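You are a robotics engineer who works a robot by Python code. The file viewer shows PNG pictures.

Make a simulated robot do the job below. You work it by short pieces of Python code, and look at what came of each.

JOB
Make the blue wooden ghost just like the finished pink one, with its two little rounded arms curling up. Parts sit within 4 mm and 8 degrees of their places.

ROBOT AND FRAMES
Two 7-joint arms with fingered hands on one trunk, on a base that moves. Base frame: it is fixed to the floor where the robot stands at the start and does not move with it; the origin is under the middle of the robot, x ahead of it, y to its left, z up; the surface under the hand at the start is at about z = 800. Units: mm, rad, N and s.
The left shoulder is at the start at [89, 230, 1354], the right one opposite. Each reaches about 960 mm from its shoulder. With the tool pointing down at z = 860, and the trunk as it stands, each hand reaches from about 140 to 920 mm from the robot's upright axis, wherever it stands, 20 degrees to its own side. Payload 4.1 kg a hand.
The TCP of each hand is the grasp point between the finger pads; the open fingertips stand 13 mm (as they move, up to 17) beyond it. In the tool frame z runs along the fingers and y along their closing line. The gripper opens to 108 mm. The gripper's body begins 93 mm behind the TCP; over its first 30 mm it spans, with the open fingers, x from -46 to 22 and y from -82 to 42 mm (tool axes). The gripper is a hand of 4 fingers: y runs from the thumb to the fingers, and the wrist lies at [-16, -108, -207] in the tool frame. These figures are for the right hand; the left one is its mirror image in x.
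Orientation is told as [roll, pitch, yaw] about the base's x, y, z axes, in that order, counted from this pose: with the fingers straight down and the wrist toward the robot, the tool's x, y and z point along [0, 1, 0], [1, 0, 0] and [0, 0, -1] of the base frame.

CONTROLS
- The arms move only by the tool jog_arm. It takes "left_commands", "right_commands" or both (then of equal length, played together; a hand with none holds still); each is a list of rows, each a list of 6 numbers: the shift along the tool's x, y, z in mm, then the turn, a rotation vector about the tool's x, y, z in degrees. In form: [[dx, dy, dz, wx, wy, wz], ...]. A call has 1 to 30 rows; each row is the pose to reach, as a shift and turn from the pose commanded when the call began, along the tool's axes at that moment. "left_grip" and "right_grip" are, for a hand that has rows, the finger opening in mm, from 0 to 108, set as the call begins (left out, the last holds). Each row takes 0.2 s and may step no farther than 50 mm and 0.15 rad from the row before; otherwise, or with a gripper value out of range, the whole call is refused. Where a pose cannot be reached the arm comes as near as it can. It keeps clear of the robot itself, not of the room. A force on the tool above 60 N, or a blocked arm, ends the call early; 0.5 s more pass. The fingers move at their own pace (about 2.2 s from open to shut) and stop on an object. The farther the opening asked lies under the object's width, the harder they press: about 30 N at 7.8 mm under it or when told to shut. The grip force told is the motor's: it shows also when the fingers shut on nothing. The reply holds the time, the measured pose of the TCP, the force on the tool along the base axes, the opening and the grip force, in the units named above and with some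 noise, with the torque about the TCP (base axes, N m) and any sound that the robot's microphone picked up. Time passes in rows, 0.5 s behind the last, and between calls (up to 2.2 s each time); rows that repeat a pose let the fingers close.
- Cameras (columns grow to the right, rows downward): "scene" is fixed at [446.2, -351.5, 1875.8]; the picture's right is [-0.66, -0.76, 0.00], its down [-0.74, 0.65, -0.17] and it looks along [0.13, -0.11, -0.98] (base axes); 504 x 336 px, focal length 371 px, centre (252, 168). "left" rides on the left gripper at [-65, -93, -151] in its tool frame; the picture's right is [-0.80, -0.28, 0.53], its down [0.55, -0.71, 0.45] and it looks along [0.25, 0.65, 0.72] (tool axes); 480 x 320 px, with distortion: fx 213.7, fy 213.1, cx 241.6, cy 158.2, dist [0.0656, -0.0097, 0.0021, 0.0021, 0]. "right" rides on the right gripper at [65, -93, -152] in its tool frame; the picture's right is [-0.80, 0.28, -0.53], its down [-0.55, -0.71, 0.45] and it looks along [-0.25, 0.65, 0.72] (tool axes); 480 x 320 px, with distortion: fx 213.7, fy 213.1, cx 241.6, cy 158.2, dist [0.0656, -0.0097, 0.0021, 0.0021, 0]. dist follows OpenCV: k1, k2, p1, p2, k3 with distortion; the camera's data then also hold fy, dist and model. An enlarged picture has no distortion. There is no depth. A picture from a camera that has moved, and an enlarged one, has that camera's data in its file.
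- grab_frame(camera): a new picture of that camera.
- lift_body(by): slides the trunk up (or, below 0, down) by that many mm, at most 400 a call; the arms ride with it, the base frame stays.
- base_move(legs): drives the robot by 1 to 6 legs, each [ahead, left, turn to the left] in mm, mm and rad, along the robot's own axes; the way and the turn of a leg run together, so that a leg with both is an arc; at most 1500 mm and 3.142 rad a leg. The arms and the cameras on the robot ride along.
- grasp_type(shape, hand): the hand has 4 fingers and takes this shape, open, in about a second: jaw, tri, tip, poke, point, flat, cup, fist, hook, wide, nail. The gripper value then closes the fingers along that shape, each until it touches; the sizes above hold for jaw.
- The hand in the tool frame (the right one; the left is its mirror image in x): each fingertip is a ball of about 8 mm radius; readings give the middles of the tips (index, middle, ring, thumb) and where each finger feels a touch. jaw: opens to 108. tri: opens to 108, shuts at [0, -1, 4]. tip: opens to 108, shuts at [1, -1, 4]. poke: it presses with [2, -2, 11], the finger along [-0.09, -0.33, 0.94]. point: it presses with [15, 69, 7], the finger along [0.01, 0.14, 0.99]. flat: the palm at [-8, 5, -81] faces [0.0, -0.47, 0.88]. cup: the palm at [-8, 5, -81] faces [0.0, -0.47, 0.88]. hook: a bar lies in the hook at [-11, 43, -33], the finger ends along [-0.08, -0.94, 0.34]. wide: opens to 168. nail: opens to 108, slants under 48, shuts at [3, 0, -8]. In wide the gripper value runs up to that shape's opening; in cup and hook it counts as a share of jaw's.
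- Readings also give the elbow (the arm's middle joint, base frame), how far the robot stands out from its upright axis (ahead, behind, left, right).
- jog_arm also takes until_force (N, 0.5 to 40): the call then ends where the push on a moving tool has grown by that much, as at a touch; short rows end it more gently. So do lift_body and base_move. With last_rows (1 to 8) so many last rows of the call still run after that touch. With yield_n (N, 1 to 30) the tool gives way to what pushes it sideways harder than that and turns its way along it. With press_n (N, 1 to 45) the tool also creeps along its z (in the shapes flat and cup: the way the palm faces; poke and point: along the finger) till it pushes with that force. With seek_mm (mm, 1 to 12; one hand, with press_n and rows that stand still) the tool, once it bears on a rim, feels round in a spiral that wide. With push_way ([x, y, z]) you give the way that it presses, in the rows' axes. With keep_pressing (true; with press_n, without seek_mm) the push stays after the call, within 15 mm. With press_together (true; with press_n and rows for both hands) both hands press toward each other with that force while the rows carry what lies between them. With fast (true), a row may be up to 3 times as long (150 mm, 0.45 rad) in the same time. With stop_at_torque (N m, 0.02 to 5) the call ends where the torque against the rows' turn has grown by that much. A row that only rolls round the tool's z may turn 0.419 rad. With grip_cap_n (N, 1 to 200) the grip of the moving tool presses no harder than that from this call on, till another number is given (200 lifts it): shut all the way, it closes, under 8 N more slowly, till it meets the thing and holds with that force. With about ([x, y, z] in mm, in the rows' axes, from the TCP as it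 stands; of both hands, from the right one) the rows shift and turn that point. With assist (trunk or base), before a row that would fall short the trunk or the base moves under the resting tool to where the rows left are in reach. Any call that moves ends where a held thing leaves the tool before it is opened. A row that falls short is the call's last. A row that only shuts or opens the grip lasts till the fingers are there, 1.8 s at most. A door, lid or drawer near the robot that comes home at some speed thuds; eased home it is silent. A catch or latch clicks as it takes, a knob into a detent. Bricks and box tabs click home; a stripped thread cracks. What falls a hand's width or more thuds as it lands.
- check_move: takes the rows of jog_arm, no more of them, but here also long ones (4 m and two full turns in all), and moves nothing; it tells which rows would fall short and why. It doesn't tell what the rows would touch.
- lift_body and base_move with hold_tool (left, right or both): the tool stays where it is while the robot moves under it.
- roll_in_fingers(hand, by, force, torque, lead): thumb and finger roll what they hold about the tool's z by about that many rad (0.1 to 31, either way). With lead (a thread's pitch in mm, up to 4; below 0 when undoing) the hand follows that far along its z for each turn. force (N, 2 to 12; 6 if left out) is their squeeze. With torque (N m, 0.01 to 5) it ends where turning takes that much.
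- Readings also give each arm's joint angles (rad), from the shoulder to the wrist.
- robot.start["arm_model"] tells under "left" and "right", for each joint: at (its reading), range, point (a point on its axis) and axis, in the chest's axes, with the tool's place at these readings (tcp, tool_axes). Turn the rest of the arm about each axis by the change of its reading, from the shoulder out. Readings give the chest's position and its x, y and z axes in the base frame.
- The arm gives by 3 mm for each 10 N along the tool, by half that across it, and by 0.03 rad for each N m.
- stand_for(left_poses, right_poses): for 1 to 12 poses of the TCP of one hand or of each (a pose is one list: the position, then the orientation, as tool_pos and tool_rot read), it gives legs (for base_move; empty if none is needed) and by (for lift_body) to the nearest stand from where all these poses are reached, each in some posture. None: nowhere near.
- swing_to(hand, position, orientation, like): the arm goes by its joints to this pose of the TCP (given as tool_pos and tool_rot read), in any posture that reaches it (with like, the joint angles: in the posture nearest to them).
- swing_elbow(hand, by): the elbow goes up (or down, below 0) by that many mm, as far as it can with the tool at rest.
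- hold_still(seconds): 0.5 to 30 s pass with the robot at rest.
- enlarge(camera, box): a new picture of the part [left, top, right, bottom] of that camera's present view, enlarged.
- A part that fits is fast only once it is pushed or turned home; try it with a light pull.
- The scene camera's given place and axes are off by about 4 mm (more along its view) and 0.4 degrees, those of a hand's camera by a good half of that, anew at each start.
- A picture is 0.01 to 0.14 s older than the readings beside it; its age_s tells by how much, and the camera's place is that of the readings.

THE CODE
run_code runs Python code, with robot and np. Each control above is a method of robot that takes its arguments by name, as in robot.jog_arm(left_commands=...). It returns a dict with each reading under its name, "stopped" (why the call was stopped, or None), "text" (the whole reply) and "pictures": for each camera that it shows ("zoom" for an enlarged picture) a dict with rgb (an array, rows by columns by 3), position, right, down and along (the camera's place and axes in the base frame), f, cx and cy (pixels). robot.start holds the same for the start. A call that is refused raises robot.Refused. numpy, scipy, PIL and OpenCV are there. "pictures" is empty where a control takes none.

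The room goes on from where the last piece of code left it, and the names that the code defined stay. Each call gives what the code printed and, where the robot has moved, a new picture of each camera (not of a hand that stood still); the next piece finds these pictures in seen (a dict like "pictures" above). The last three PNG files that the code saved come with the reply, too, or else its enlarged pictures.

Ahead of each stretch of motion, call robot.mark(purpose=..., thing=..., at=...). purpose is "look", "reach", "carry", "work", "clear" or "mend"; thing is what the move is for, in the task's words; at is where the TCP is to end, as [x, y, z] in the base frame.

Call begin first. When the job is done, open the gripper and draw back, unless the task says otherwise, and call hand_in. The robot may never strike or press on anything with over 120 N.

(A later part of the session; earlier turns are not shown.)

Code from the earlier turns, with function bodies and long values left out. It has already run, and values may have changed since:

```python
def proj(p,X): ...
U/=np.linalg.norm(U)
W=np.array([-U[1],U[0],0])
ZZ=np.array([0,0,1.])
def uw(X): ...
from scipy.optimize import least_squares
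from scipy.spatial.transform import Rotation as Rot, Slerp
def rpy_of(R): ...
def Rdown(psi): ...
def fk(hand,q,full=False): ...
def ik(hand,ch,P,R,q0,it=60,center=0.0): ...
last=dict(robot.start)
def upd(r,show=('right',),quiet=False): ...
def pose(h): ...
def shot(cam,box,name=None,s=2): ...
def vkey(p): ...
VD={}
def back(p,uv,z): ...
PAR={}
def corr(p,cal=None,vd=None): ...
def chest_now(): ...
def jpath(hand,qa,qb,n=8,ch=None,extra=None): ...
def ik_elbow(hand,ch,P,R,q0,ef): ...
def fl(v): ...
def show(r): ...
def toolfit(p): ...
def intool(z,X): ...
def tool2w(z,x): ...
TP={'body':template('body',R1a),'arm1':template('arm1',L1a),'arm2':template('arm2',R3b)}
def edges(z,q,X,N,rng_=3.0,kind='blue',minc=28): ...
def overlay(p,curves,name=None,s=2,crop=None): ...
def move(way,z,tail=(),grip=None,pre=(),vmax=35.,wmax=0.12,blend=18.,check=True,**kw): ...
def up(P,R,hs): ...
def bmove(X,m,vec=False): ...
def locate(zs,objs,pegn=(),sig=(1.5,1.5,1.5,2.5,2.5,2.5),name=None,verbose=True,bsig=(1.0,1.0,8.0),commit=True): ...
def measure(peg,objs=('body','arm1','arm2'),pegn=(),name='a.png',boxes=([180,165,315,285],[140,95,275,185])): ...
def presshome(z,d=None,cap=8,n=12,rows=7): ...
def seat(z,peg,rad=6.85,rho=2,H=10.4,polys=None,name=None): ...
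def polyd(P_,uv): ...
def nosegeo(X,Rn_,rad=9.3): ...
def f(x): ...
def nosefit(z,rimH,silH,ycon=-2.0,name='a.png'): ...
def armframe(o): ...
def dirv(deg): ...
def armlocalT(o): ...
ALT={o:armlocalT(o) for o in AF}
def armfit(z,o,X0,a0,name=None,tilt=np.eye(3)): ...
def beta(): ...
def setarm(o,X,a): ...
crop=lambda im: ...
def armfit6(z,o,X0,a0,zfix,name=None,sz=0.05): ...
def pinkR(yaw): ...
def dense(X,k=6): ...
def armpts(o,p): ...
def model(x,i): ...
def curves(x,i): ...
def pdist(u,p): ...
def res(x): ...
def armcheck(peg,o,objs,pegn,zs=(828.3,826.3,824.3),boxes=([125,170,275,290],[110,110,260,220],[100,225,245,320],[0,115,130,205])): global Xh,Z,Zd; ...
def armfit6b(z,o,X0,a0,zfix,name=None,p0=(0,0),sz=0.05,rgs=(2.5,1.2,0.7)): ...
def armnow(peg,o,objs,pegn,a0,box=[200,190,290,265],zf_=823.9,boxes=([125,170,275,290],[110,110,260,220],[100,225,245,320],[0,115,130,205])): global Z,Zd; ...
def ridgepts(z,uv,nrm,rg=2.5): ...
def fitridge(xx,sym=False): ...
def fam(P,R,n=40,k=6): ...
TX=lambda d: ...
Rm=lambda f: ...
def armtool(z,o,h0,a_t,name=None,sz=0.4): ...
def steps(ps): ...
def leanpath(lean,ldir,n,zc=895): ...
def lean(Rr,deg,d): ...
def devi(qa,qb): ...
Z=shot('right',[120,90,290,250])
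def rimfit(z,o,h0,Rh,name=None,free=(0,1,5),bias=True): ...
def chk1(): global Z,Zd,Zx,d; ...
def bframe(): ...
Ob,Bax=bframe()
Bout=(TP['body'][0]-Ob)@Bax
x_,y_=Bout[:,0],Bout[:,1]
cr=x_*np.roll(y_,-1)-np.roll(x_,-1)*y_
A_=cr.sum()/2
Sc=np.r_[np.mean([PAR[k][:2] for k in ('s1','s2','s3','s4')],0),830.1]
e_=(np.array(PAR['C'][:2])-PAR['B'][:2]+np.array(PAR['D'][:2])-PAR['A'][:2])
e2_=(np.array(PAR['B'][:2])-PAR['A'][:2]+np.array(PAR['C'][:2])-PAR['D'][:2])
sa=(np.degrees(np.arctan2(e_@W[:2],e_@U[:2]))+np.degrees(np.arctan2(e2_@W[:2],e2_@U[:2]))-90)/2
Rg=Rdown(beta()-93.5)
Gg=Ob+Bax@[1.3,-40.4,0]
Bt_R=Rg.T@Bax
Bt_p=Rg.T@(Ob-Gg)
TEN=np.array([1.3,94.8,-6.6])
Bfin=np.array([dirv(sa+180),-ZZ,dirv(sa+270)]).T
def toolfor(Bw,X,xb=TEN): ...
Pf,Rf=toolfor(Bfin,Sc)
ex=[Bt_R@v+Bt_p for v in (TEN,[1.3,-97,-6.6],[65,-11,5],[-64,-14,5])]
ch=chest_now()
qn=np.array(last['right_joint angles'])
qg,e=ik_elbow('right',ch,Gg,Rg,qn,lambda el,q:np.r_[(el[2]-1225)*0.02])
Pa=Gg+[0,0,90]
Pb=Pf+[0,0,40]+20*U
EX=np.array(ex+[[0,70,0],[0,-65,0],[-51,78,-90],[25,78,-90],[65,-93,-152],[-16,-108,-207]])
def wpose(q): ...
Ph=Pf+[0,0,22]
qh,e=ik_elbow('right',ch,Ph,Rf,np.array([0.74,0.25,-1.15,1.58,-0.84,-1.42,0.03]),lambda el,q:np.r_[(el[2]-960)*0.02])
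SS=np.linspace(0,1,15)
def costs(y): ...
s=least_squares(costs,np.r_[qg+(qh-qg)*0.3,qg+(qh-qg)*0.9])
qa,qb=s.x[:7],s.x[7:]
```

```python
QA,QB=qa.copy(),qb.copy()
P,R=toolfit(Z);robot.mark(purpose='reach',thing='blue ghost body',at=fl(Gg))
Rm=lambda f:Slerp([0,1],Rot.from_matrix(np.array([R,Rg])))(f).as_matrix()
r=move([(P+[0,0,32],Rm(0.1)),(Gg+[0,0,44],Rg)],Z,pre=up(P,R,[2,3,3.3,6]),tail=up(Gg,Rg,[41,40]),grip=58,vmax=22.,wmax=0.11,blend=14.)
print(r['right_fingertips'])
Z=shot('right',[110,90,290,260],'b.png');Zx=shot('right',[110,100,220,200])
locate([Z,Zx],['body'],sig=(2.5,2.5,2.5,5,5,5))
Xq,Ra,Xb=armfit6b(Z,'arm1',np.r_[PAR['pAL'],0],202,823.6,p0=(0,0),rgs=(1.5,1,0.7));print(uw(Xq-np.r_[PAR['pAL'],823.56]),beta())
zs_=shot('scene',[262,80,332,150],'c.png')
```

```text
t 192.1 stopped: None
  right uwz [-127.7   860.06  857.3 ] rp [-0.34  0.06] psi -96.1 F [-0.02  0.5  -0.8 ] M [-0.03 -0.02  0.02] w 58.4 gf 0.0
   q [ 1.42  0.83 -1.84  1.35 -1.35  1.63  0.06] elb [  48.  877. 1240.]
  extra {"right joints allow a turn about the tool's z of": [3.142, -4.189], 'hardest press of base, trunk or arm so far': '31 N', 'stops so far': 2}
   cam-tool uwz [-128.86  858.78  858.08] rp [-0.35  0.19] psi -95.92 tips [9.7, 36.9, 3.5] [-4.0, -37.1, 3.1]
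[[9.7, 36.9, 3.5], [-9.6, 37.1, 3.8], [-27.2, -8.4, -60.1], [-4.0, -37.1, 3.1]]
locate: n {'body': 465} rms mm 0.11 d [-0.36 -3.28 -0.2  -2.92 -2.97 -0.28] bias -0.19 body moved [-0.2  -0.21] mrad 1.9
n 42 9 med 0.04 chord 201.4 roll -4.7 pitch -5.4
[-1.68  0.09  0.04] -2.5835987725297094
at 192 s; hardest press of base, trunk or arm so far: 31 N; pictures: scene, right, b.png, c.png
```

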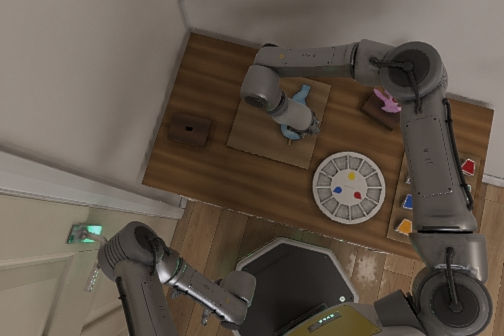

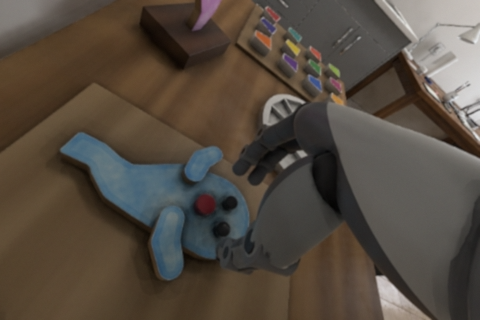

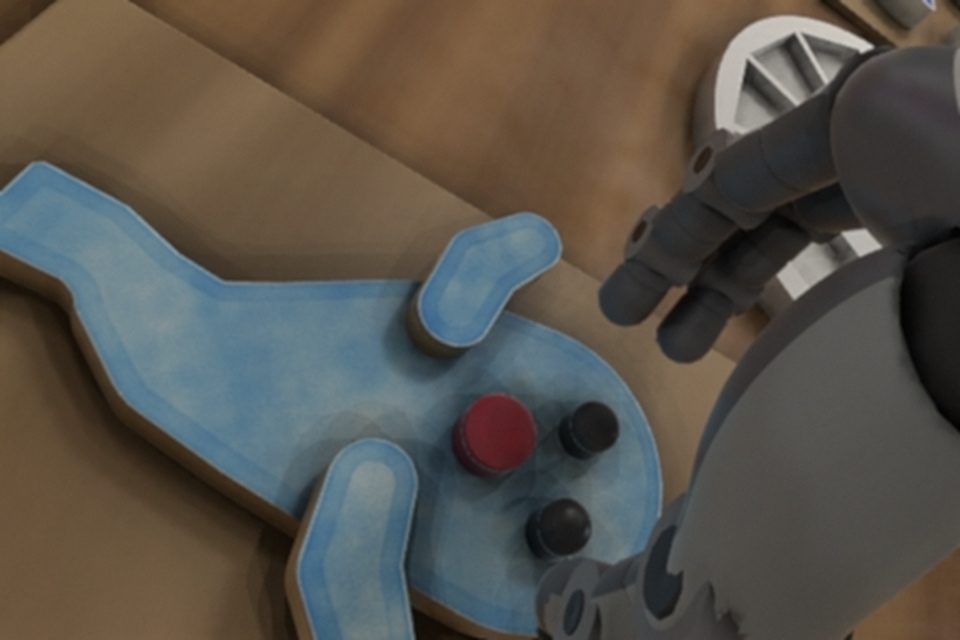

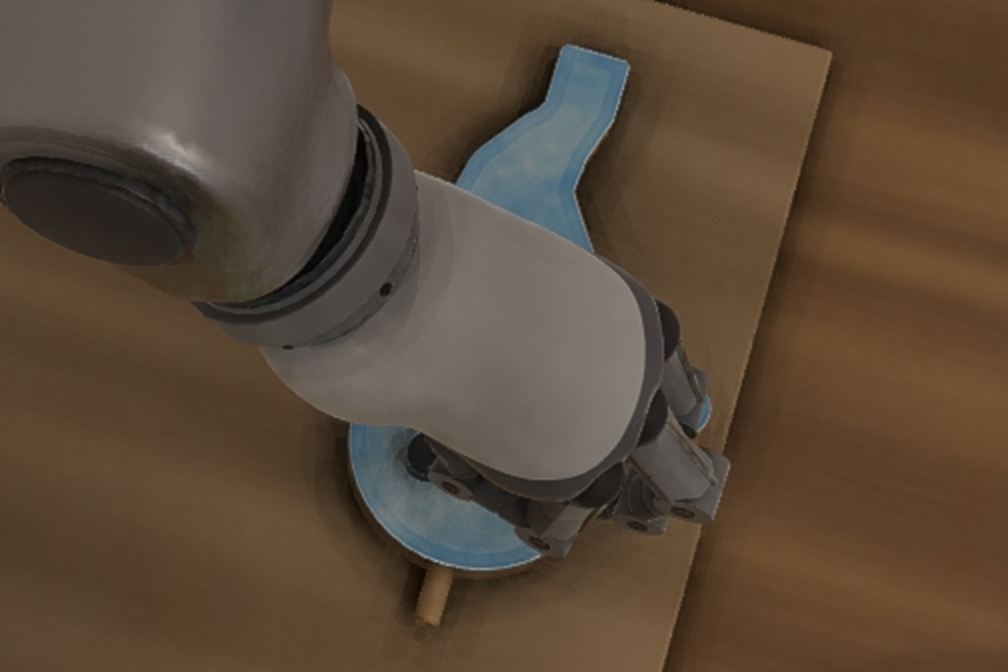

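```python
Zd=shot('right',[135,135,245,290]);P,R=toolfit(Zd)
for o,pg_,a in (('arm1','pAL',202),('arm2','pAR',-21.5)):
    Ra=np.array([dirv(a),dirv(a+90),ZZ]).T;h,Rr=rimfit(Zd,o,intool(Zd,np.r_[PAR[pg_],823.56]),R.T@Ra,o[-1]+'.png');Ra=R@Rr
    print(o,'rel',np.degrees(np.arctan2(Ra[:,0]@W,Ra[:,0]@U))-beta(),uw(tool2w(Zd,h)-np.r_[PAR[pg_],823.56]))
Ob,Bax=bframe();Rg=Rdown(beta()-93.5);Gg=Ob+Bax@[1.3,-40.4,0];Gg[2]=810.4+12.0
P,R=toolfit(Z);print(uw(P-Gg))
hs=[40,37,33,28,23,18,14,10.5,7.5,5,3.3,2.3,1.5,0.7,0,-0.7,-1.4,-2.1]
r=move([],Z,pre=up(Gg,Rg,hs),grip=94,check=False,until_force=2.5);print(r['right_fingertips'],r.get('right_touch'))
Z=shot('right',[90,100,300,310],'b.png');Zx=shot('right',[40,100,200,220])
locate([Z,Zx],['body'],sig=(2.5,2.5,2.5,5,5,5));Ob,Bax=bframe();P,R=toolfit(Z)
print([((P+R@np.array(t)-Ob)@Bax).round(1) for t in r['right_fingertips']])
```

```text
rim n 139 med px 0.10 held [ 39.51 -28.    35.5 ] rot [-0.    0.    0.57] bias -0.30
arm1 rel -154.84760828555937 [ 0.31 -0.08 -0.  ]
rim n 134 med px 0.10 held [42.34 19.65 35.13] rot [-0.    0.   -0.46] bias -0.14
arm2 rel -19.37576089510233 [ 0.15  0.07 -0.  ]
[ 0.96 -0.58 36.64]
t 196.4 stopped: stopped in row 18 (right hand): the force on the tool changed by as much as was asked; the commanded pose now lies on the row's line, as far along as the tool got
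  right uwz [-128.63  862.76  820.7 ] rp [-0.17 -0.57] psi -96.5 F [-0.56 -0.46  1.7 ] M [-0.06 -0.13 -0.01] w 94.3 gf 0.1
   q [ 1.36  0.78 -1.85  1.26 -1.37  1.61  0.04] elb [  41.  870. 1214.]
  extra {'right_touch': [None, [-10.5, 56.1, 12.4], None, None], "right joints allow a turn about the tool's z of": [3.142, -4.189], 'hardest press of base, trunk or arm so far': '31 N', 'stops so far': 2, 'stopped in row 18 (right hand)': "the force on the tool changed by as much as was asked; the commanded pose now lies on the row's line, as far along as the tool got"}
   cam-tool uwz [-128.93  860.76  821.34] rp [-0.21 -0.55] psi -96.46 tips [9.9, 55.0, 4.2] [-5.7, -55.5, 3.1]
[[9.9, 55.0, 4.2], [-9.3, 55.2, 5.5], [-27.2, -8.4, -60.1], [-5.7, -55.5, 3.1]] [None, [-10.5, 56.1, 12.4], None, None]
locate: n {'body': 485} rms mm 0.10 d [-0.06 -2.12 -0.57 -2.21 -2.68 -1.01] bias -0.20 body moved [-0.14 -0.16] mrad -0.4
[array([ 56.9, -33.3,  -5.1]), array([ 55.9, -52.5,  -6.4]), array([ -9.2, -65.9,  58.9]), array([-54.3, -41.5,  -4.7])]
at 196 s; hardest press of base, trunk or arm so far: 31 N; pictures: scene, right, 1.png, 2.png, b.png
```

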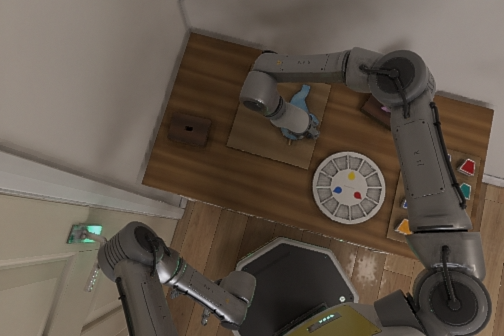

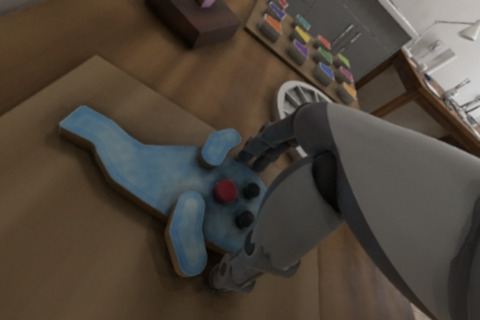

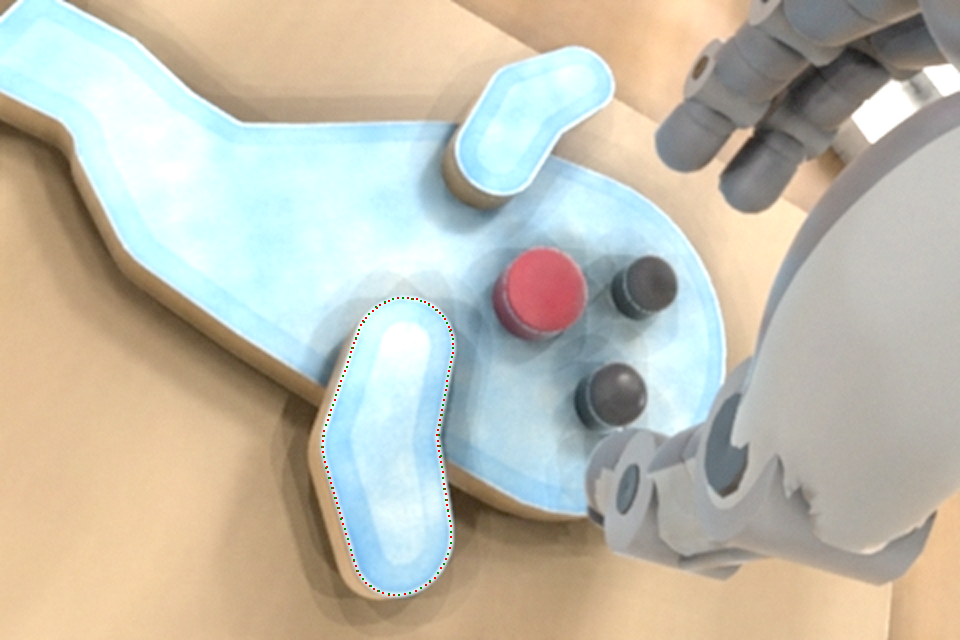

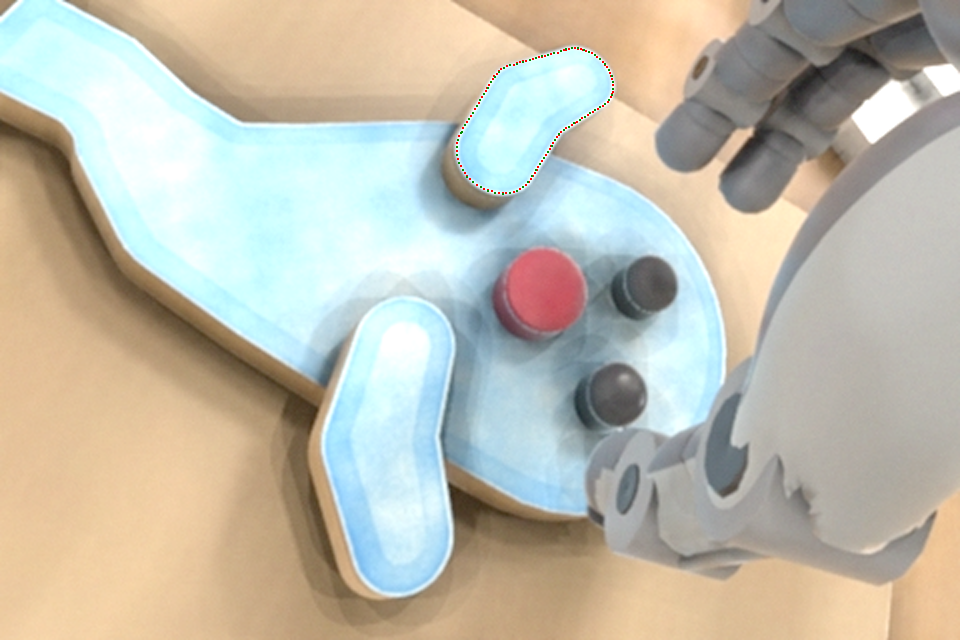

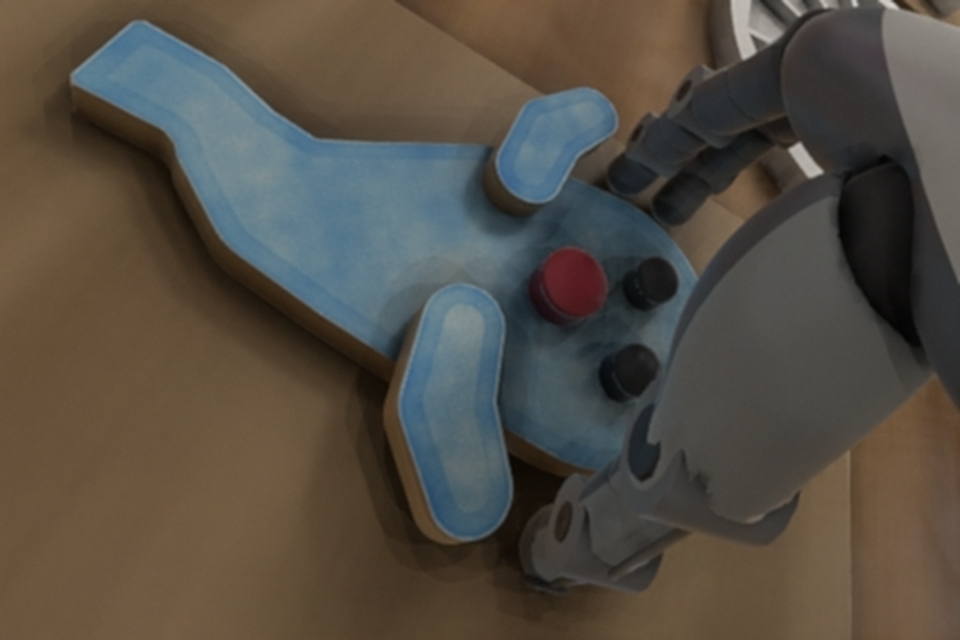

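```python
r=upd(robot.jog_arm(right_commands=[[0,0,0.0,0.5*f,0,0] for f in (0.5,1,1,1,1,1)],about=[0,55,12],right_grip=0.0,grip_cap_n=12));show(r)
print(r['right_fingertips'],r.get('right_touch'),r.get('right_mean force'))
Z=shot('right',[90,100,300,310],'b.png');Zx=shot('right',[40,100,200,220])
locate([Z,Zx],['body'],sig=(2.5,2.5,2.5,5,5,5),bsig=(3,3,30));Ob,Bax=bframe();P,R=toolfit(Z)
print([((P+R@np.array(t)-Ob)@Bax).round(1) for t in r['right_fingertips']])
Bt_R=R.T@Bax;Bt_p=R.T@(Ob-P);print(Bt_p,np.degrees(Rot.from_matrix(Bt_R).as_euler('xyz')))
```

```text
t 198.0 stopped: None
  right uwz [-128.07  862.87  821.  ] rp [-0.06 -0.17] psi -96.7 F [ 1.39 -0.1   2.8 ] M [-0.05 -0.18  0.03] w 76.8 gf 9.5
   q [ 1.37  0.78 -1.85  1.27 -1.37  1.6   0.04] elb [  40.  873. 1214.]
  extra {'left_mean force': [0.09, -0.18, 0.05], 'right_mean force': [-1.26, -0.51, 2.86], 'right_touch': [None, [-12.0, 44.0, 11.5], None, [-3.9, -39.0, 3.5]], "right joints allow a turn about the tool's z of": [3.142, -4.189], 'hardest press of base, trunk or arm so far': '31 N', 'stops so far': 2}
   cam-tool uwz [-128.21  861.12  820.64] rp [-0.13 -0.24] psi -96.45 tips [9.6, 46.9, 4.1] [-4.8, -47.9, 2.8]
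[[9.6, 46.9, 4.1], [-9.4, 44.8, 4.4], [-27.2, -8.4, -60.1], [-4.8, -47.9, 2.8]] [None, [-12.0, 44.0, 11.5], None, [-3.9, -39.0, 3.5]] [-1.26, -0.51, 2.86]
locate: n {'body': 475} rms mm 0.10 d [ 1.03 -1.74 -1.38 -2.1  -4.13 -0.3 ] bias -0.19 body moved [-0.76 -0.4 ] mrad -15.4
[array([ 49.8, -32.1,  -5.2]), array([ 46.7, -50.9,  -5.5]), array([ -7.3, -66. ,  59. ]), array([-45.6, -41.6,  -3.9])]
[39.1  -4.47 -1.12] [-179.99   -0.01   87.1 ]
at 198 s; hardest press of base, trunk or arm so far: 31 N; pictures: scene, right, b.png
```

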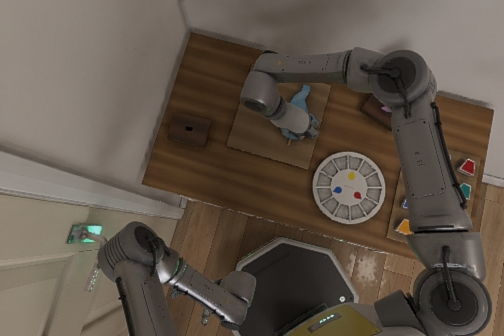

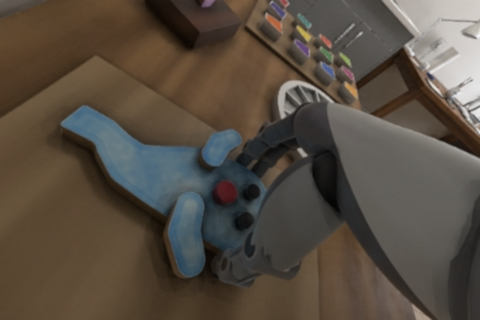

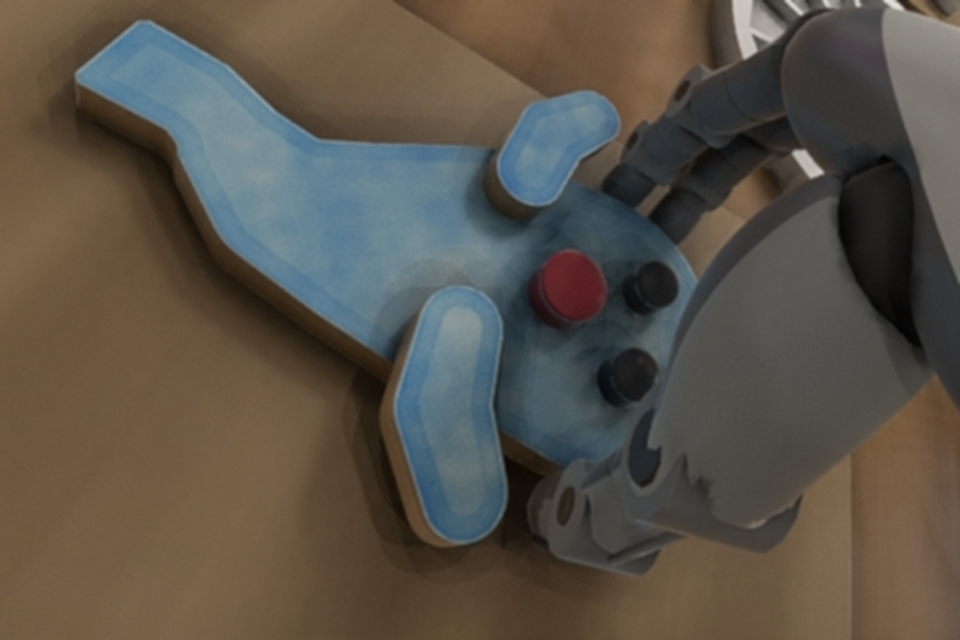

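```python
r=upd(robot.hold_still(seconds=0.5));print(r['right_fingertips'],r.get('right_touch'),r.get('right_mean force'))
```

```text
t 198.5 stopped: None
  right uwz [-128.65  862.9   820.5 ] rp [-0.06 -0.17] psi -96.7 F [ 1.51 -0.8   2.9 ] M [-0.04 -0.12  0.04] w 72.3 gf 12.0
   q [ 1.36  0.78 -1.85  1.27 -1.37  1.6   0.04] elb [  39.  871. 1213.]
  extra {'left_mean force': [0.14, 0.01, -0.08], 'right_mean force': [-0.74, -0.07, 2.34], 'right_touch': [[7.8, 39.5, 3.9], [-9.2, 40.9, 5.9], None, [-3.6, -39.0, 3.4]], 'hardest press of base, trunk or arm so far': '31 N', 'stops so far': 2}
[[9.4, 46.2, 3.8], [-9.4, 44.8, 4.4], [-27.1, -7.7, -64.7], [-5.6, -43.7, 3.3]] [[7.8, 39.5, 3.9], [-9.2, 40.9, 5.9], None, [-3.6, -39.0, 3.4]] [-0.74, -0.07, 2.34]
at 198 s; hardest press of base, trunk or arm so far: 31 N; pictures: scene, right
```

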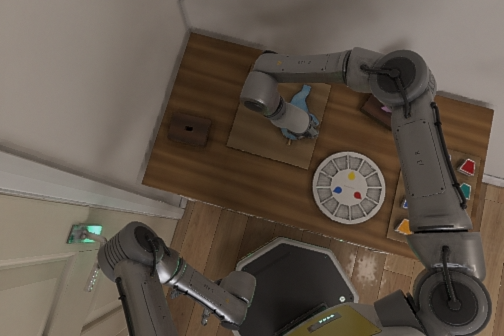

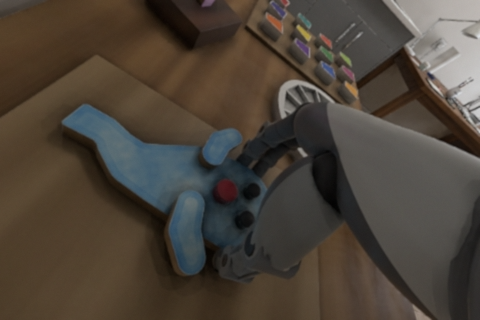

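```python
Z=shot('right',[90,100,300,310]);Zx=shot('right',[40,100,200,220])
locate([Z,Zx],['body'],sig=(2.5,2.5,2.5,5,5,5),bsig=(3,3,30));Ob,Bax=bframe();P,R=toolfit(Z)
Bt_R=R.T@Bax;Bt_p=R.T@(Ob-P);print(Bt_p,np.degrees(Rot.from_matrix(Bt_R).as_euler('xyz')))
Bout=(TP['body'][0]-Ob)@Bax;Bn=TP['body'][1]@Bax
def rot2(a): a=np.radians(a);return np.array([[np.cos(a),-np.sin(a),0],[np.sin(a),np.cos(a),0],[0,0,1]])
GX=np.vstack([Bout,ALT['arm1'][0]@rot2(205.2).T+[-23.8,0,0],ALT['arm2'][0]@rot2(-19.4).T+[24.1,0,0]]);GN=np.vstack([Bn,ALT['arm1'][1]@rot2(205.2).T,ALT['arm2'][1]@rot2(-19.4).T])
def ghostfit(zs,p0,R0,name=None,sg=(3,3,3,3,3,3),rgs=(4,1.5,0.8),verbose=True):
    """ghost pose in the tool frame from hand camera pictures"""
    x=np.zeros(7);piv=np.array([1.3,-42,-5])
    def tf(x): Rr=R0@Rot.from_rotvec(np.radians(x[3:6])).as_matrix();return p0+R0@(piv+x[:3])-Rr@piv,Rr
    def geo(x,z):
        P,R=toolfit(z);p,Rr=tf(x);return ((GX+GN*x[6])@Rr.T+p)@R.T+P,GN@Rr.T@R.T,R@Rr[:,2]
    for rg in rgs:
        dat=[]
        for z in zs:
            X,N,n=geo(x,z);uv,ix=edges(z,corr(z),X,N,rg)
            if len(ix): dat.append((z,corr(z),uv,ix))
        def f(x):
            o=[]
            for z,q,uv,ix in dat:
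                X,N,n=geo(x,z);X=X[ix];N=N[ix];u=proj(q,X);t=proj(q,X+np.cross(n,N)*0.1)-u;t/=np.linalg.norm(t,axis=1)[:,None]
                o.append(((uv-u)*np.c_[t[:,1],-t[:,0]]).sum(1)/0.6)
            return np.concatenate(o+[x[:6]/sg,[(x[6]+0.1)/0.1]])
        s=least_squares(f,x,loss='cauchy',f_scale=1 if rg<2 else 5);x=s.x
    p,Rr=tf(x)
    if verbose: print('ghostfit n',sum(len(d[2]) for d in dat),'med px %.2f'%(np.median(abs(s.fun))*.6),'shift',x[:3].round(2),'rot',x[3:6].round(2),'tenon in tool',(Rr@TEN+p).round(2))
    if name: z,q,uv,ix=dat[0];overlay(z,[(uv,(255,0,0)),proj(q,geo(x,z)[0][::2])],name,2)
    return p,Rr
def gshots(): return [shot('right',[50,95,270,285]),shot('right',[50,95,170,195]),shot('right',[150,120,260,285])]
gs=gshots();print('nominal tenon',Bt_R@TEN+Bt_p);pA,RA_=ghostfit(gs,Bt_p,Bt_R)
robot.mark(purpose='carry',thing='blue ghost body',at=fl(Pf))
r=move([],Z,pre=up(P,R,[1.5,4,8,13,18,21,22]),check=False);print(r['right_fingertips'],r.get('right_touch'))
gs=gshots();pB,RB_=ghostfit(gs,pA,RA_,'a.png')
```

```text
locate: n {'body': 473} rms mm 0.10 d [ 1.09 -1.13 -1.81 -1.83 -3.33  0.32] bias -0.19 body moved [-0.1  -0.18] mrad -1.2
[39.37 -3.44 -1.5 ] [-179.99    0.02   87.15]
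nominal tenon [134.12  -6.85   5.08]
ghostfit n 1007 med px 0.19 shift [ 0.35  0.01 -0.47] rot [ 0.18 -0.09  0.15] tenon in tool [134.13  -6.86   5.14]
t 200.4 stopped: None
  right uwz [-129.67  861.42  842.7 ] rp [-0.06  0.11] psi -96.5 F [ 0.18  0.61 -0.8 ] M [-0.05  0.01  0.01] w 72.3 gf 12.1
   q [ 1.4   0.81 -1.84  1.31 -1.36  1.62  0.05] elb [  44.  874. 1226.]
  extra {'right_touch': [[9.3, 40.3, 3.8], [-7.0, 39.2, 3.5], None, [-3.8, -38.5, 3.3]], "right joints allow a turn about the tool's z of": [3.142, -4.189], 'hardest press of base, trunk or arm so far': '31 N', 'stops so far': 2}
   cam-tool uwz [-129.11  862.33  842.78] rp [-0.15 -0.01] psi -96.49 tips [9.9, 44.3, 4.2] [-5.6, -43.7, 3.3]
[[9.9, 44.3, 4.2], [-9.8, 44.0, 3.9], [-26.6, -4.6, -70.4], [-5.6, -43.7, 3.3]] [[9.3, 40.3, 3.8], [-7.0, 39.2, 3.5], None, [-3.8, -38.5, 3.3]]
ghostfit n 1046 med px 0.20 shift [-0.48 -0.   -0.28] rot [-1.33  0.09  0.06] tenon in tool [134.04  -7.49   8.6 ]
at 200 s; hardest press of base, trunk or arm so far: 31 N; pictures: scene, right, a.png
```

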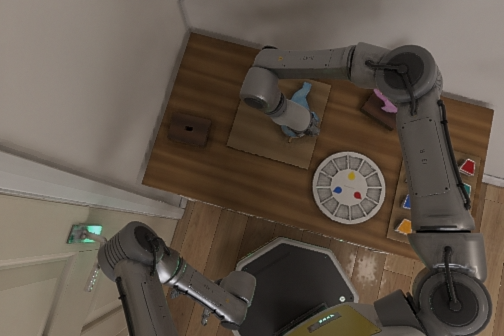

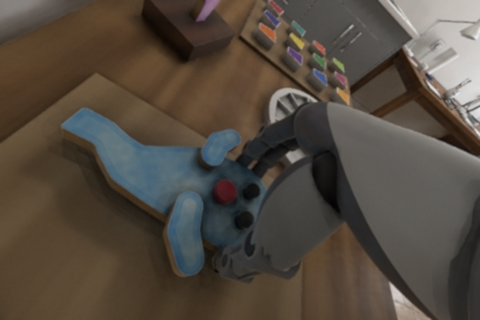

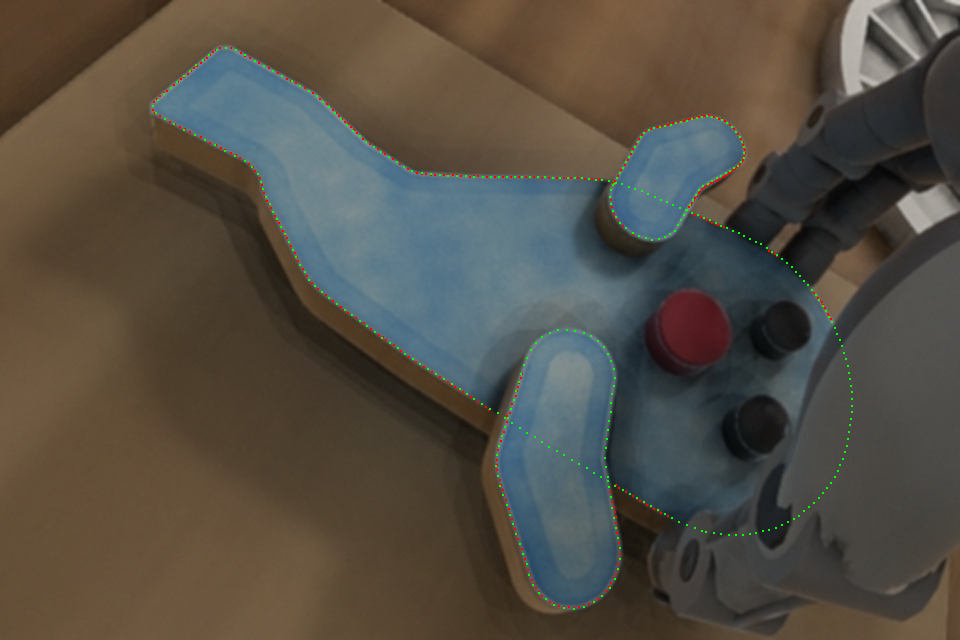

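```python
Bt_p,Bt_R=pB,RB_
ex=[Bt_R@v+Bt_p for v in (TEN,[1.3,-97,-6.6],[65,-11,5],[-64,-14,5])];EX=np.array(ex+[[0,70,0],[0,-65,0],[-51,78,-90],[25,78,-90],[65,-93,-152],[-16,-108,-207]])
PA,RA=wpose(QA);PBs,RB=wpose(QB);P,R=pose('right')
Z=gs[0];P,R=toolfit(Z)
r=move([(P+[0,0,25],R),(PA,RA)],Z,vmax=26.,wmax=0.11,blend=16.)
assert r is not None and r['stopped'] is None
ch=chest_now();qa=np.array(last['right_joint angles']);qb,e,_=ik('right',ch,PBs,RB,QB,50)
XX=np.array([uw(EX@wpose(qa+(qb-qa)*s)[1].T+wpose(qa+(qb-qa)*s)[0]) for s in SS]);print(devi(qa,qb),'min u',XX[...,0].min(),'min z',XX[...,2].min())
gs=gshots();pC,RC_=ghostfit(gs,Bt_p,Bt_R,'a.png')
jpath('right',qa,qb,6,extra=ex)
```

```text
t 202.7 stopped: None
  right uwz [-133.95  853.8   933.6 ] rp [-9.91 34.21] psi -100.4 F [ 0.37  0.36 -1.  ] M [-0.04  0.01 -0.02] w 72.2 gf 12.0
   q [ 1.36  1.26 -1.62  1.77 -1.36  1.21  0.  ] elb [ 210.  892. 1285.]
  extra {'right_touch': [[8.6, 39.8, 3.8], [-8.4, 39.0, 4.1], None, [-3.7, -39.0, 2.2]], "right joints allow a turn about the tool's z of": [5.061, -1.92], 'hardest press of base, trunk or arm so far': '31 N', 'stops so far': 2}
   cam-tool uwz [-134.61  851.89  934.46] rp [-10.    34.21] psi -100.22 tips [9.9, 44.3, 4.2] [-5.6, -43.7, 3.3]
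(np.float64(86.0), np.float64(928.0)) min u -471.6970967949428 min z 873.0600834517372
ghostfit n 1051 med px 0.18 shift [ 0.02  0.16 -0.06] rot [-0.5   0.09  0.05] tenon in tool [134.15  -7.6    9.85]
0.00 tcp [-132.  850.  936.] elb [ 207.  892. 1286.] wr [-102.  864. 1168.] cam [-115.  938. 1104.] z [-0.58 -0.07 -0.81] [-133.  982.  915.] [-137.  792.  939.] [-77. 873. 901.] [-182.  881.  975.]
0.17 tcp [-244.  777.  929.] elb [ 172.  896. 1241.] wr [-133.  826. 1129.] cam [-167.  890. 1061.] z [-0.83 -0.16 -0.53] [-251.  904.  886.] [-248.  721.  944.] [-204.  789.  874.] [-276.  818.  977.]
0.33 tcp [-334.  718.  955.] elb [ 142.  891. 1191.] wr [-157.  785. 1094.] cam [-207.  839. 1027.] z [-0.97 -0.12 -0.2 ] [-343.  834.  889.] [-338.  667.  983.] [-314.  714.  888.] [-344.  772. 1000.]
0.50 tcp [-395.  691.  997.] elb [ 118.  877. 1137.] wr [-176.  741. 1063.] cam [-234.  791. 1000.] z [-0.99  0.08  0.1 ] [-405.  791.  907.] [-399.  649. 1036.] [-398.  669.  931.] [-382.  754. 1027.]
0.67 tcp [-424.  701. 1030.] elb [  99.  854. 1083.] wr [-190.  696. 1039.] cam [-248.  747.  976.] z [-0.89  0.39  0.26] [-432.  778.  920.] [-428.  672. 1080.] [-449.  668.  975.] [-389.  762. 1039.]
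0.83 tcp [-419.  735. 1036.] elb [  85.  822. 1031.] wr [-201.  652. 1021.] cam [-252.  704.  953.] z [-0.66  0.71  0.23] [-424.  784.  911.] [-423.  721. 1092.] [-464.  701.  994.] [-367.  781. 1024.]
1.00 tcp [-381.  770. 1007.] elb [ 76. 781. 983.] wr [-209.  611. 1009.] cam [-245.  661.  931.] z [-0.33  0.94  0.05] [-382.  786.  873.] [-383.  771. 1064.] [-439.  746.  976.] [-317.  788.  983.]
at 203 s; hardest press of base, trunk or arm so far: 31 N; pictures: scene, right, a.png
```

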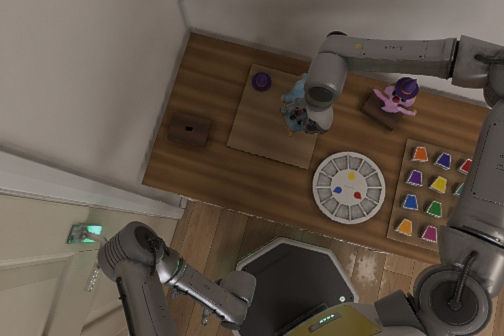

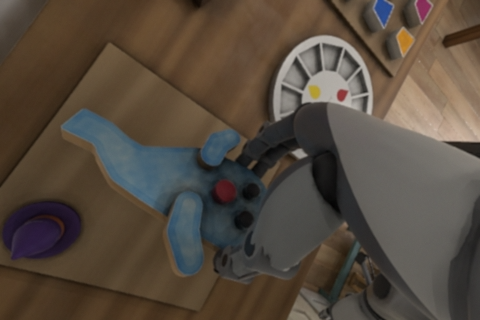

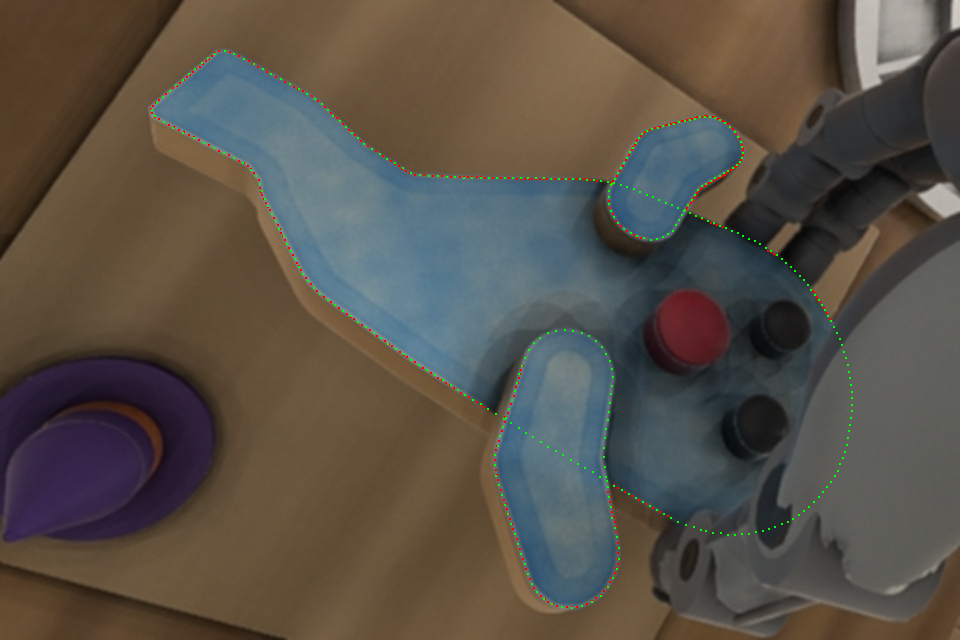

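```python
r=upd(robot.swing_to(hand='right',position=fl(PBs),orientation=fl(rpy_of(RB)),like=fl(qb)));print(r['right_fingertips'],r.get('right_touch'))
gs=gshots();pC,RC_=ghostfit(gs,pC,RC_,'a.png')
zs_=shot('scene',[150,85,250,175],'b.png')
```

```text
t 206.6 stopped: None
  right uwz [-382.13  769.77 1006.6 ] rp [-93.16  -1.55] psi 109.5 F [ 0.66 -0.45 -0.8 ] M [-0.03 -0.01  0.01] w 71.6 gf 11.6
   q [ 1.13  0.59 -1.74  1.85 -0.62 -1.49  0.44] elb [  13.  839. 1107.]
  extra {'right_touch': [[9.1, 40.5, 4.4], [-7.8, 38.8, 4.2], None, [-3.9, -38.8, 3.3]], 'hardest press of base, trunk or arm so far': '31 N', 'stops so far': 2}
[[9.9, 44.3, 4.2], [-9.8, 44.0, 3.9], [-26.6, -4.6, -70.4], [-5.6, -43.7, 3.3]] [[9.1, 40.5, 4.4], [-7.8, 38.8, 4.2], None, [-3.9, -38.8, 3.3]]
ghostfit n 839 med px 0.18 shift [ 0.08  0.32 -0.65] rot [ 1.65  0.02 -0.01] tenon in tool [134.56  -7.52   6.58]
at 207 s; hardest press of base, trunk or arm so far: 31 N; pictures: scene, right, a.png, b.png
```

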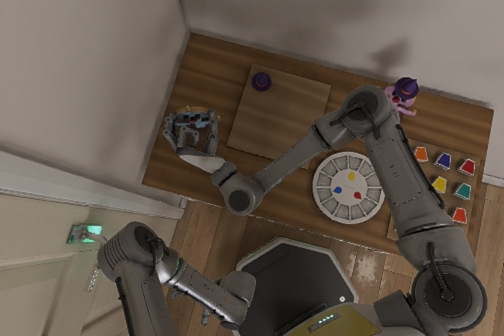

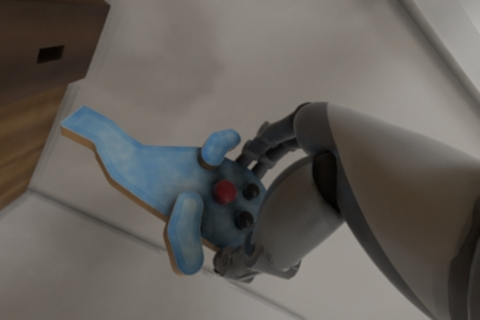

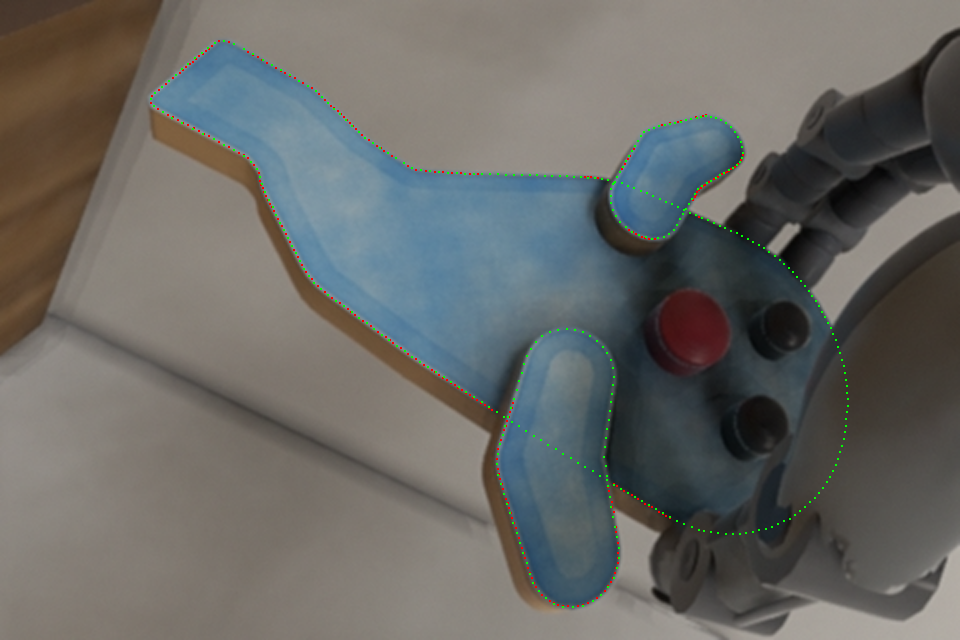

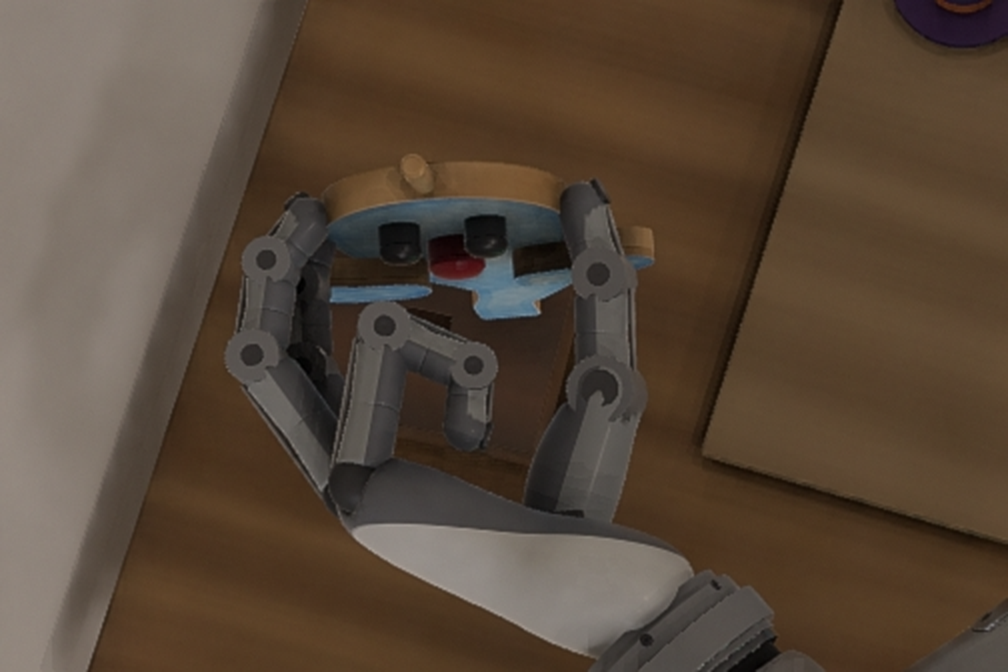

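```python
Zs=shot('right',[0,0,150,140]);Zt=shot('right',[25,35,85,75])
SL=np.array([np.r_[PAR[k][:2],830.1] for k in ('s1','s2','s3','s4')]);ST=np.array([np.r_[PAR[k][:2],830.1] for k in 'ABCD'])
def poly(X,n=12): return np.vstack([np.linspace(X[i],X[(i+1)%len(X)],n,endpoint=False) for i in range(len(X))])
def boost2(z,g=3.5):
    a=np.asarray(z['rgb']).astype(np.float32)/255;return dict(z,rgb=(np.clip(a*g,0,1)**0.7*255).astype(np.uint8))
overlay(boost2(Zs),[proj(corr(Zs),poly(SL,5)),proj(corr(Zs),poly(ST,25))],'a.png',2);overlay(boost2(Zt),[proj(corr(Zt),poly(SL,8))],'b.png',2)
```

```text
at 207 s; hardest press of base, trunk or arm so far: 31 N; pictures: a.png, b.png
```

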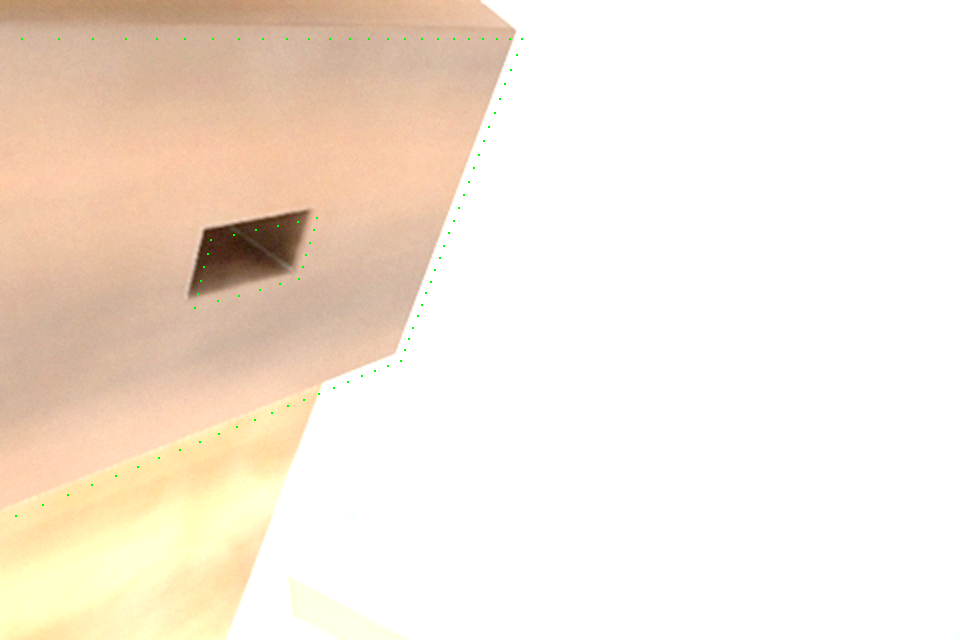

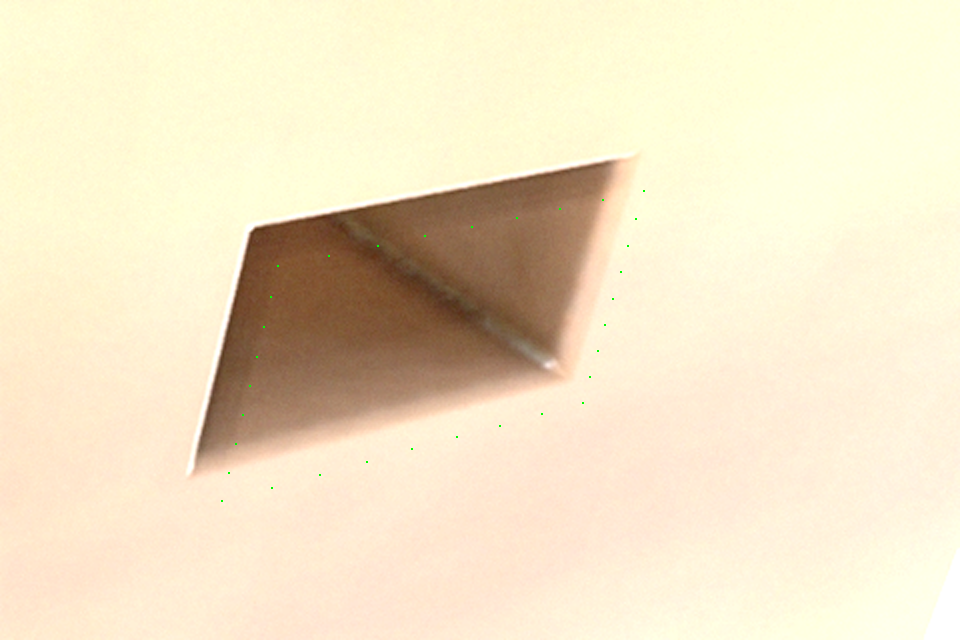

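```python
def standfit(obs,sig=(2,2,2,4,4,4)):
    """obs: list of (view, pixel(2x), world point or (A,B) line)"""
    k=vkey(obs[0][0])
    def f(x):
        o=[]
        for z,px,X in obs:
            q=corr(z,vd={k:x});p=np.array(px)/2.;sc=230/q['f']
            if isinstance(X,tuple):
                a,b=proj(q,np.array(X));t=(b-a)/np.linalg.norm(b-a);o.append([((p-a)@[t[1],-t[0]])*sc/0.3])
            else: o.append((proj(q,X[None])[0]-p)*sc/(0.15 if z['f']>1200 else 0.3))
        return np.concatenate(o+[x/sig])
    s=least_squares(f,np.zeros(6));VD[k]=s.x;print('view d',s.x.round(2),'res',s.fun[:-6].round(1))
print(proj(corr(Zt),SL)*2,proj(corr(Zs),ST)*2)
standfit([(Zt,(574,378),SL[1]),(Zt,(639,151),SL[0]),(Zt,(186,477),SL[2]),(Zt,(247,226),SL[3]),(Zs,(516,30),ST[0]),(Zs,(396,353),ST[1]),(Zs,(0,510),(ST[1],ST[2])),(Zs,(0,25),(ST[0],ST[3]))])
q=corr(Zt);C4=back(q,np.array([(639,151),(574,378),(186,477),(247,226)])/2.,830.1);print(uw(C4).round(2),np.linalg.norm(C4-np.roll(C4,1,0),axis=1))
Ze=shot('right',[50,95,125,155]);P,R=toolfit(Ze);q=corr(Ze)
m=Bout[:,1]>60
cv=[(proj(q,((Bout[m]+[0,0,-t])@RC_.T+pC)@R.T+P),c) for t,c in ((0,(0,200,0)),(12,(255,0,0)),(13.2,(0,0,255)))]
overlay(boost2(Ze,1.6),cv,'a.png',2)
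```

```text
[[644.14 191.36]
 [582.78 402.96]
 [222.07 501.25]
 [278.36 266.33]] [[ 522.45   39.29]
 [ 400.98  360.65]
 [-104.06  564.01]
 [ -58.66   39.45]]
view d [-0.37 -0.76  2.49 -2.5  -1.52 -5.12] res [-4.  -2.  -5.5  3.3  4.1 -2.7  1.9  2.6  4.2 -1.3  1.9  0.7 -0.8  1.9]
[[-435.65  770.37  830.1 ]
 [-436.48  784.17  830.1 ]
 [-412.34  784.86  830.1 ]
 [-411.8   771.17  830.1 ]] [23.86 13.82 24.15 13.7 ]
at 207 s; hardest press of base, trunk or arm so far: 31 N; pictures: a.png
```

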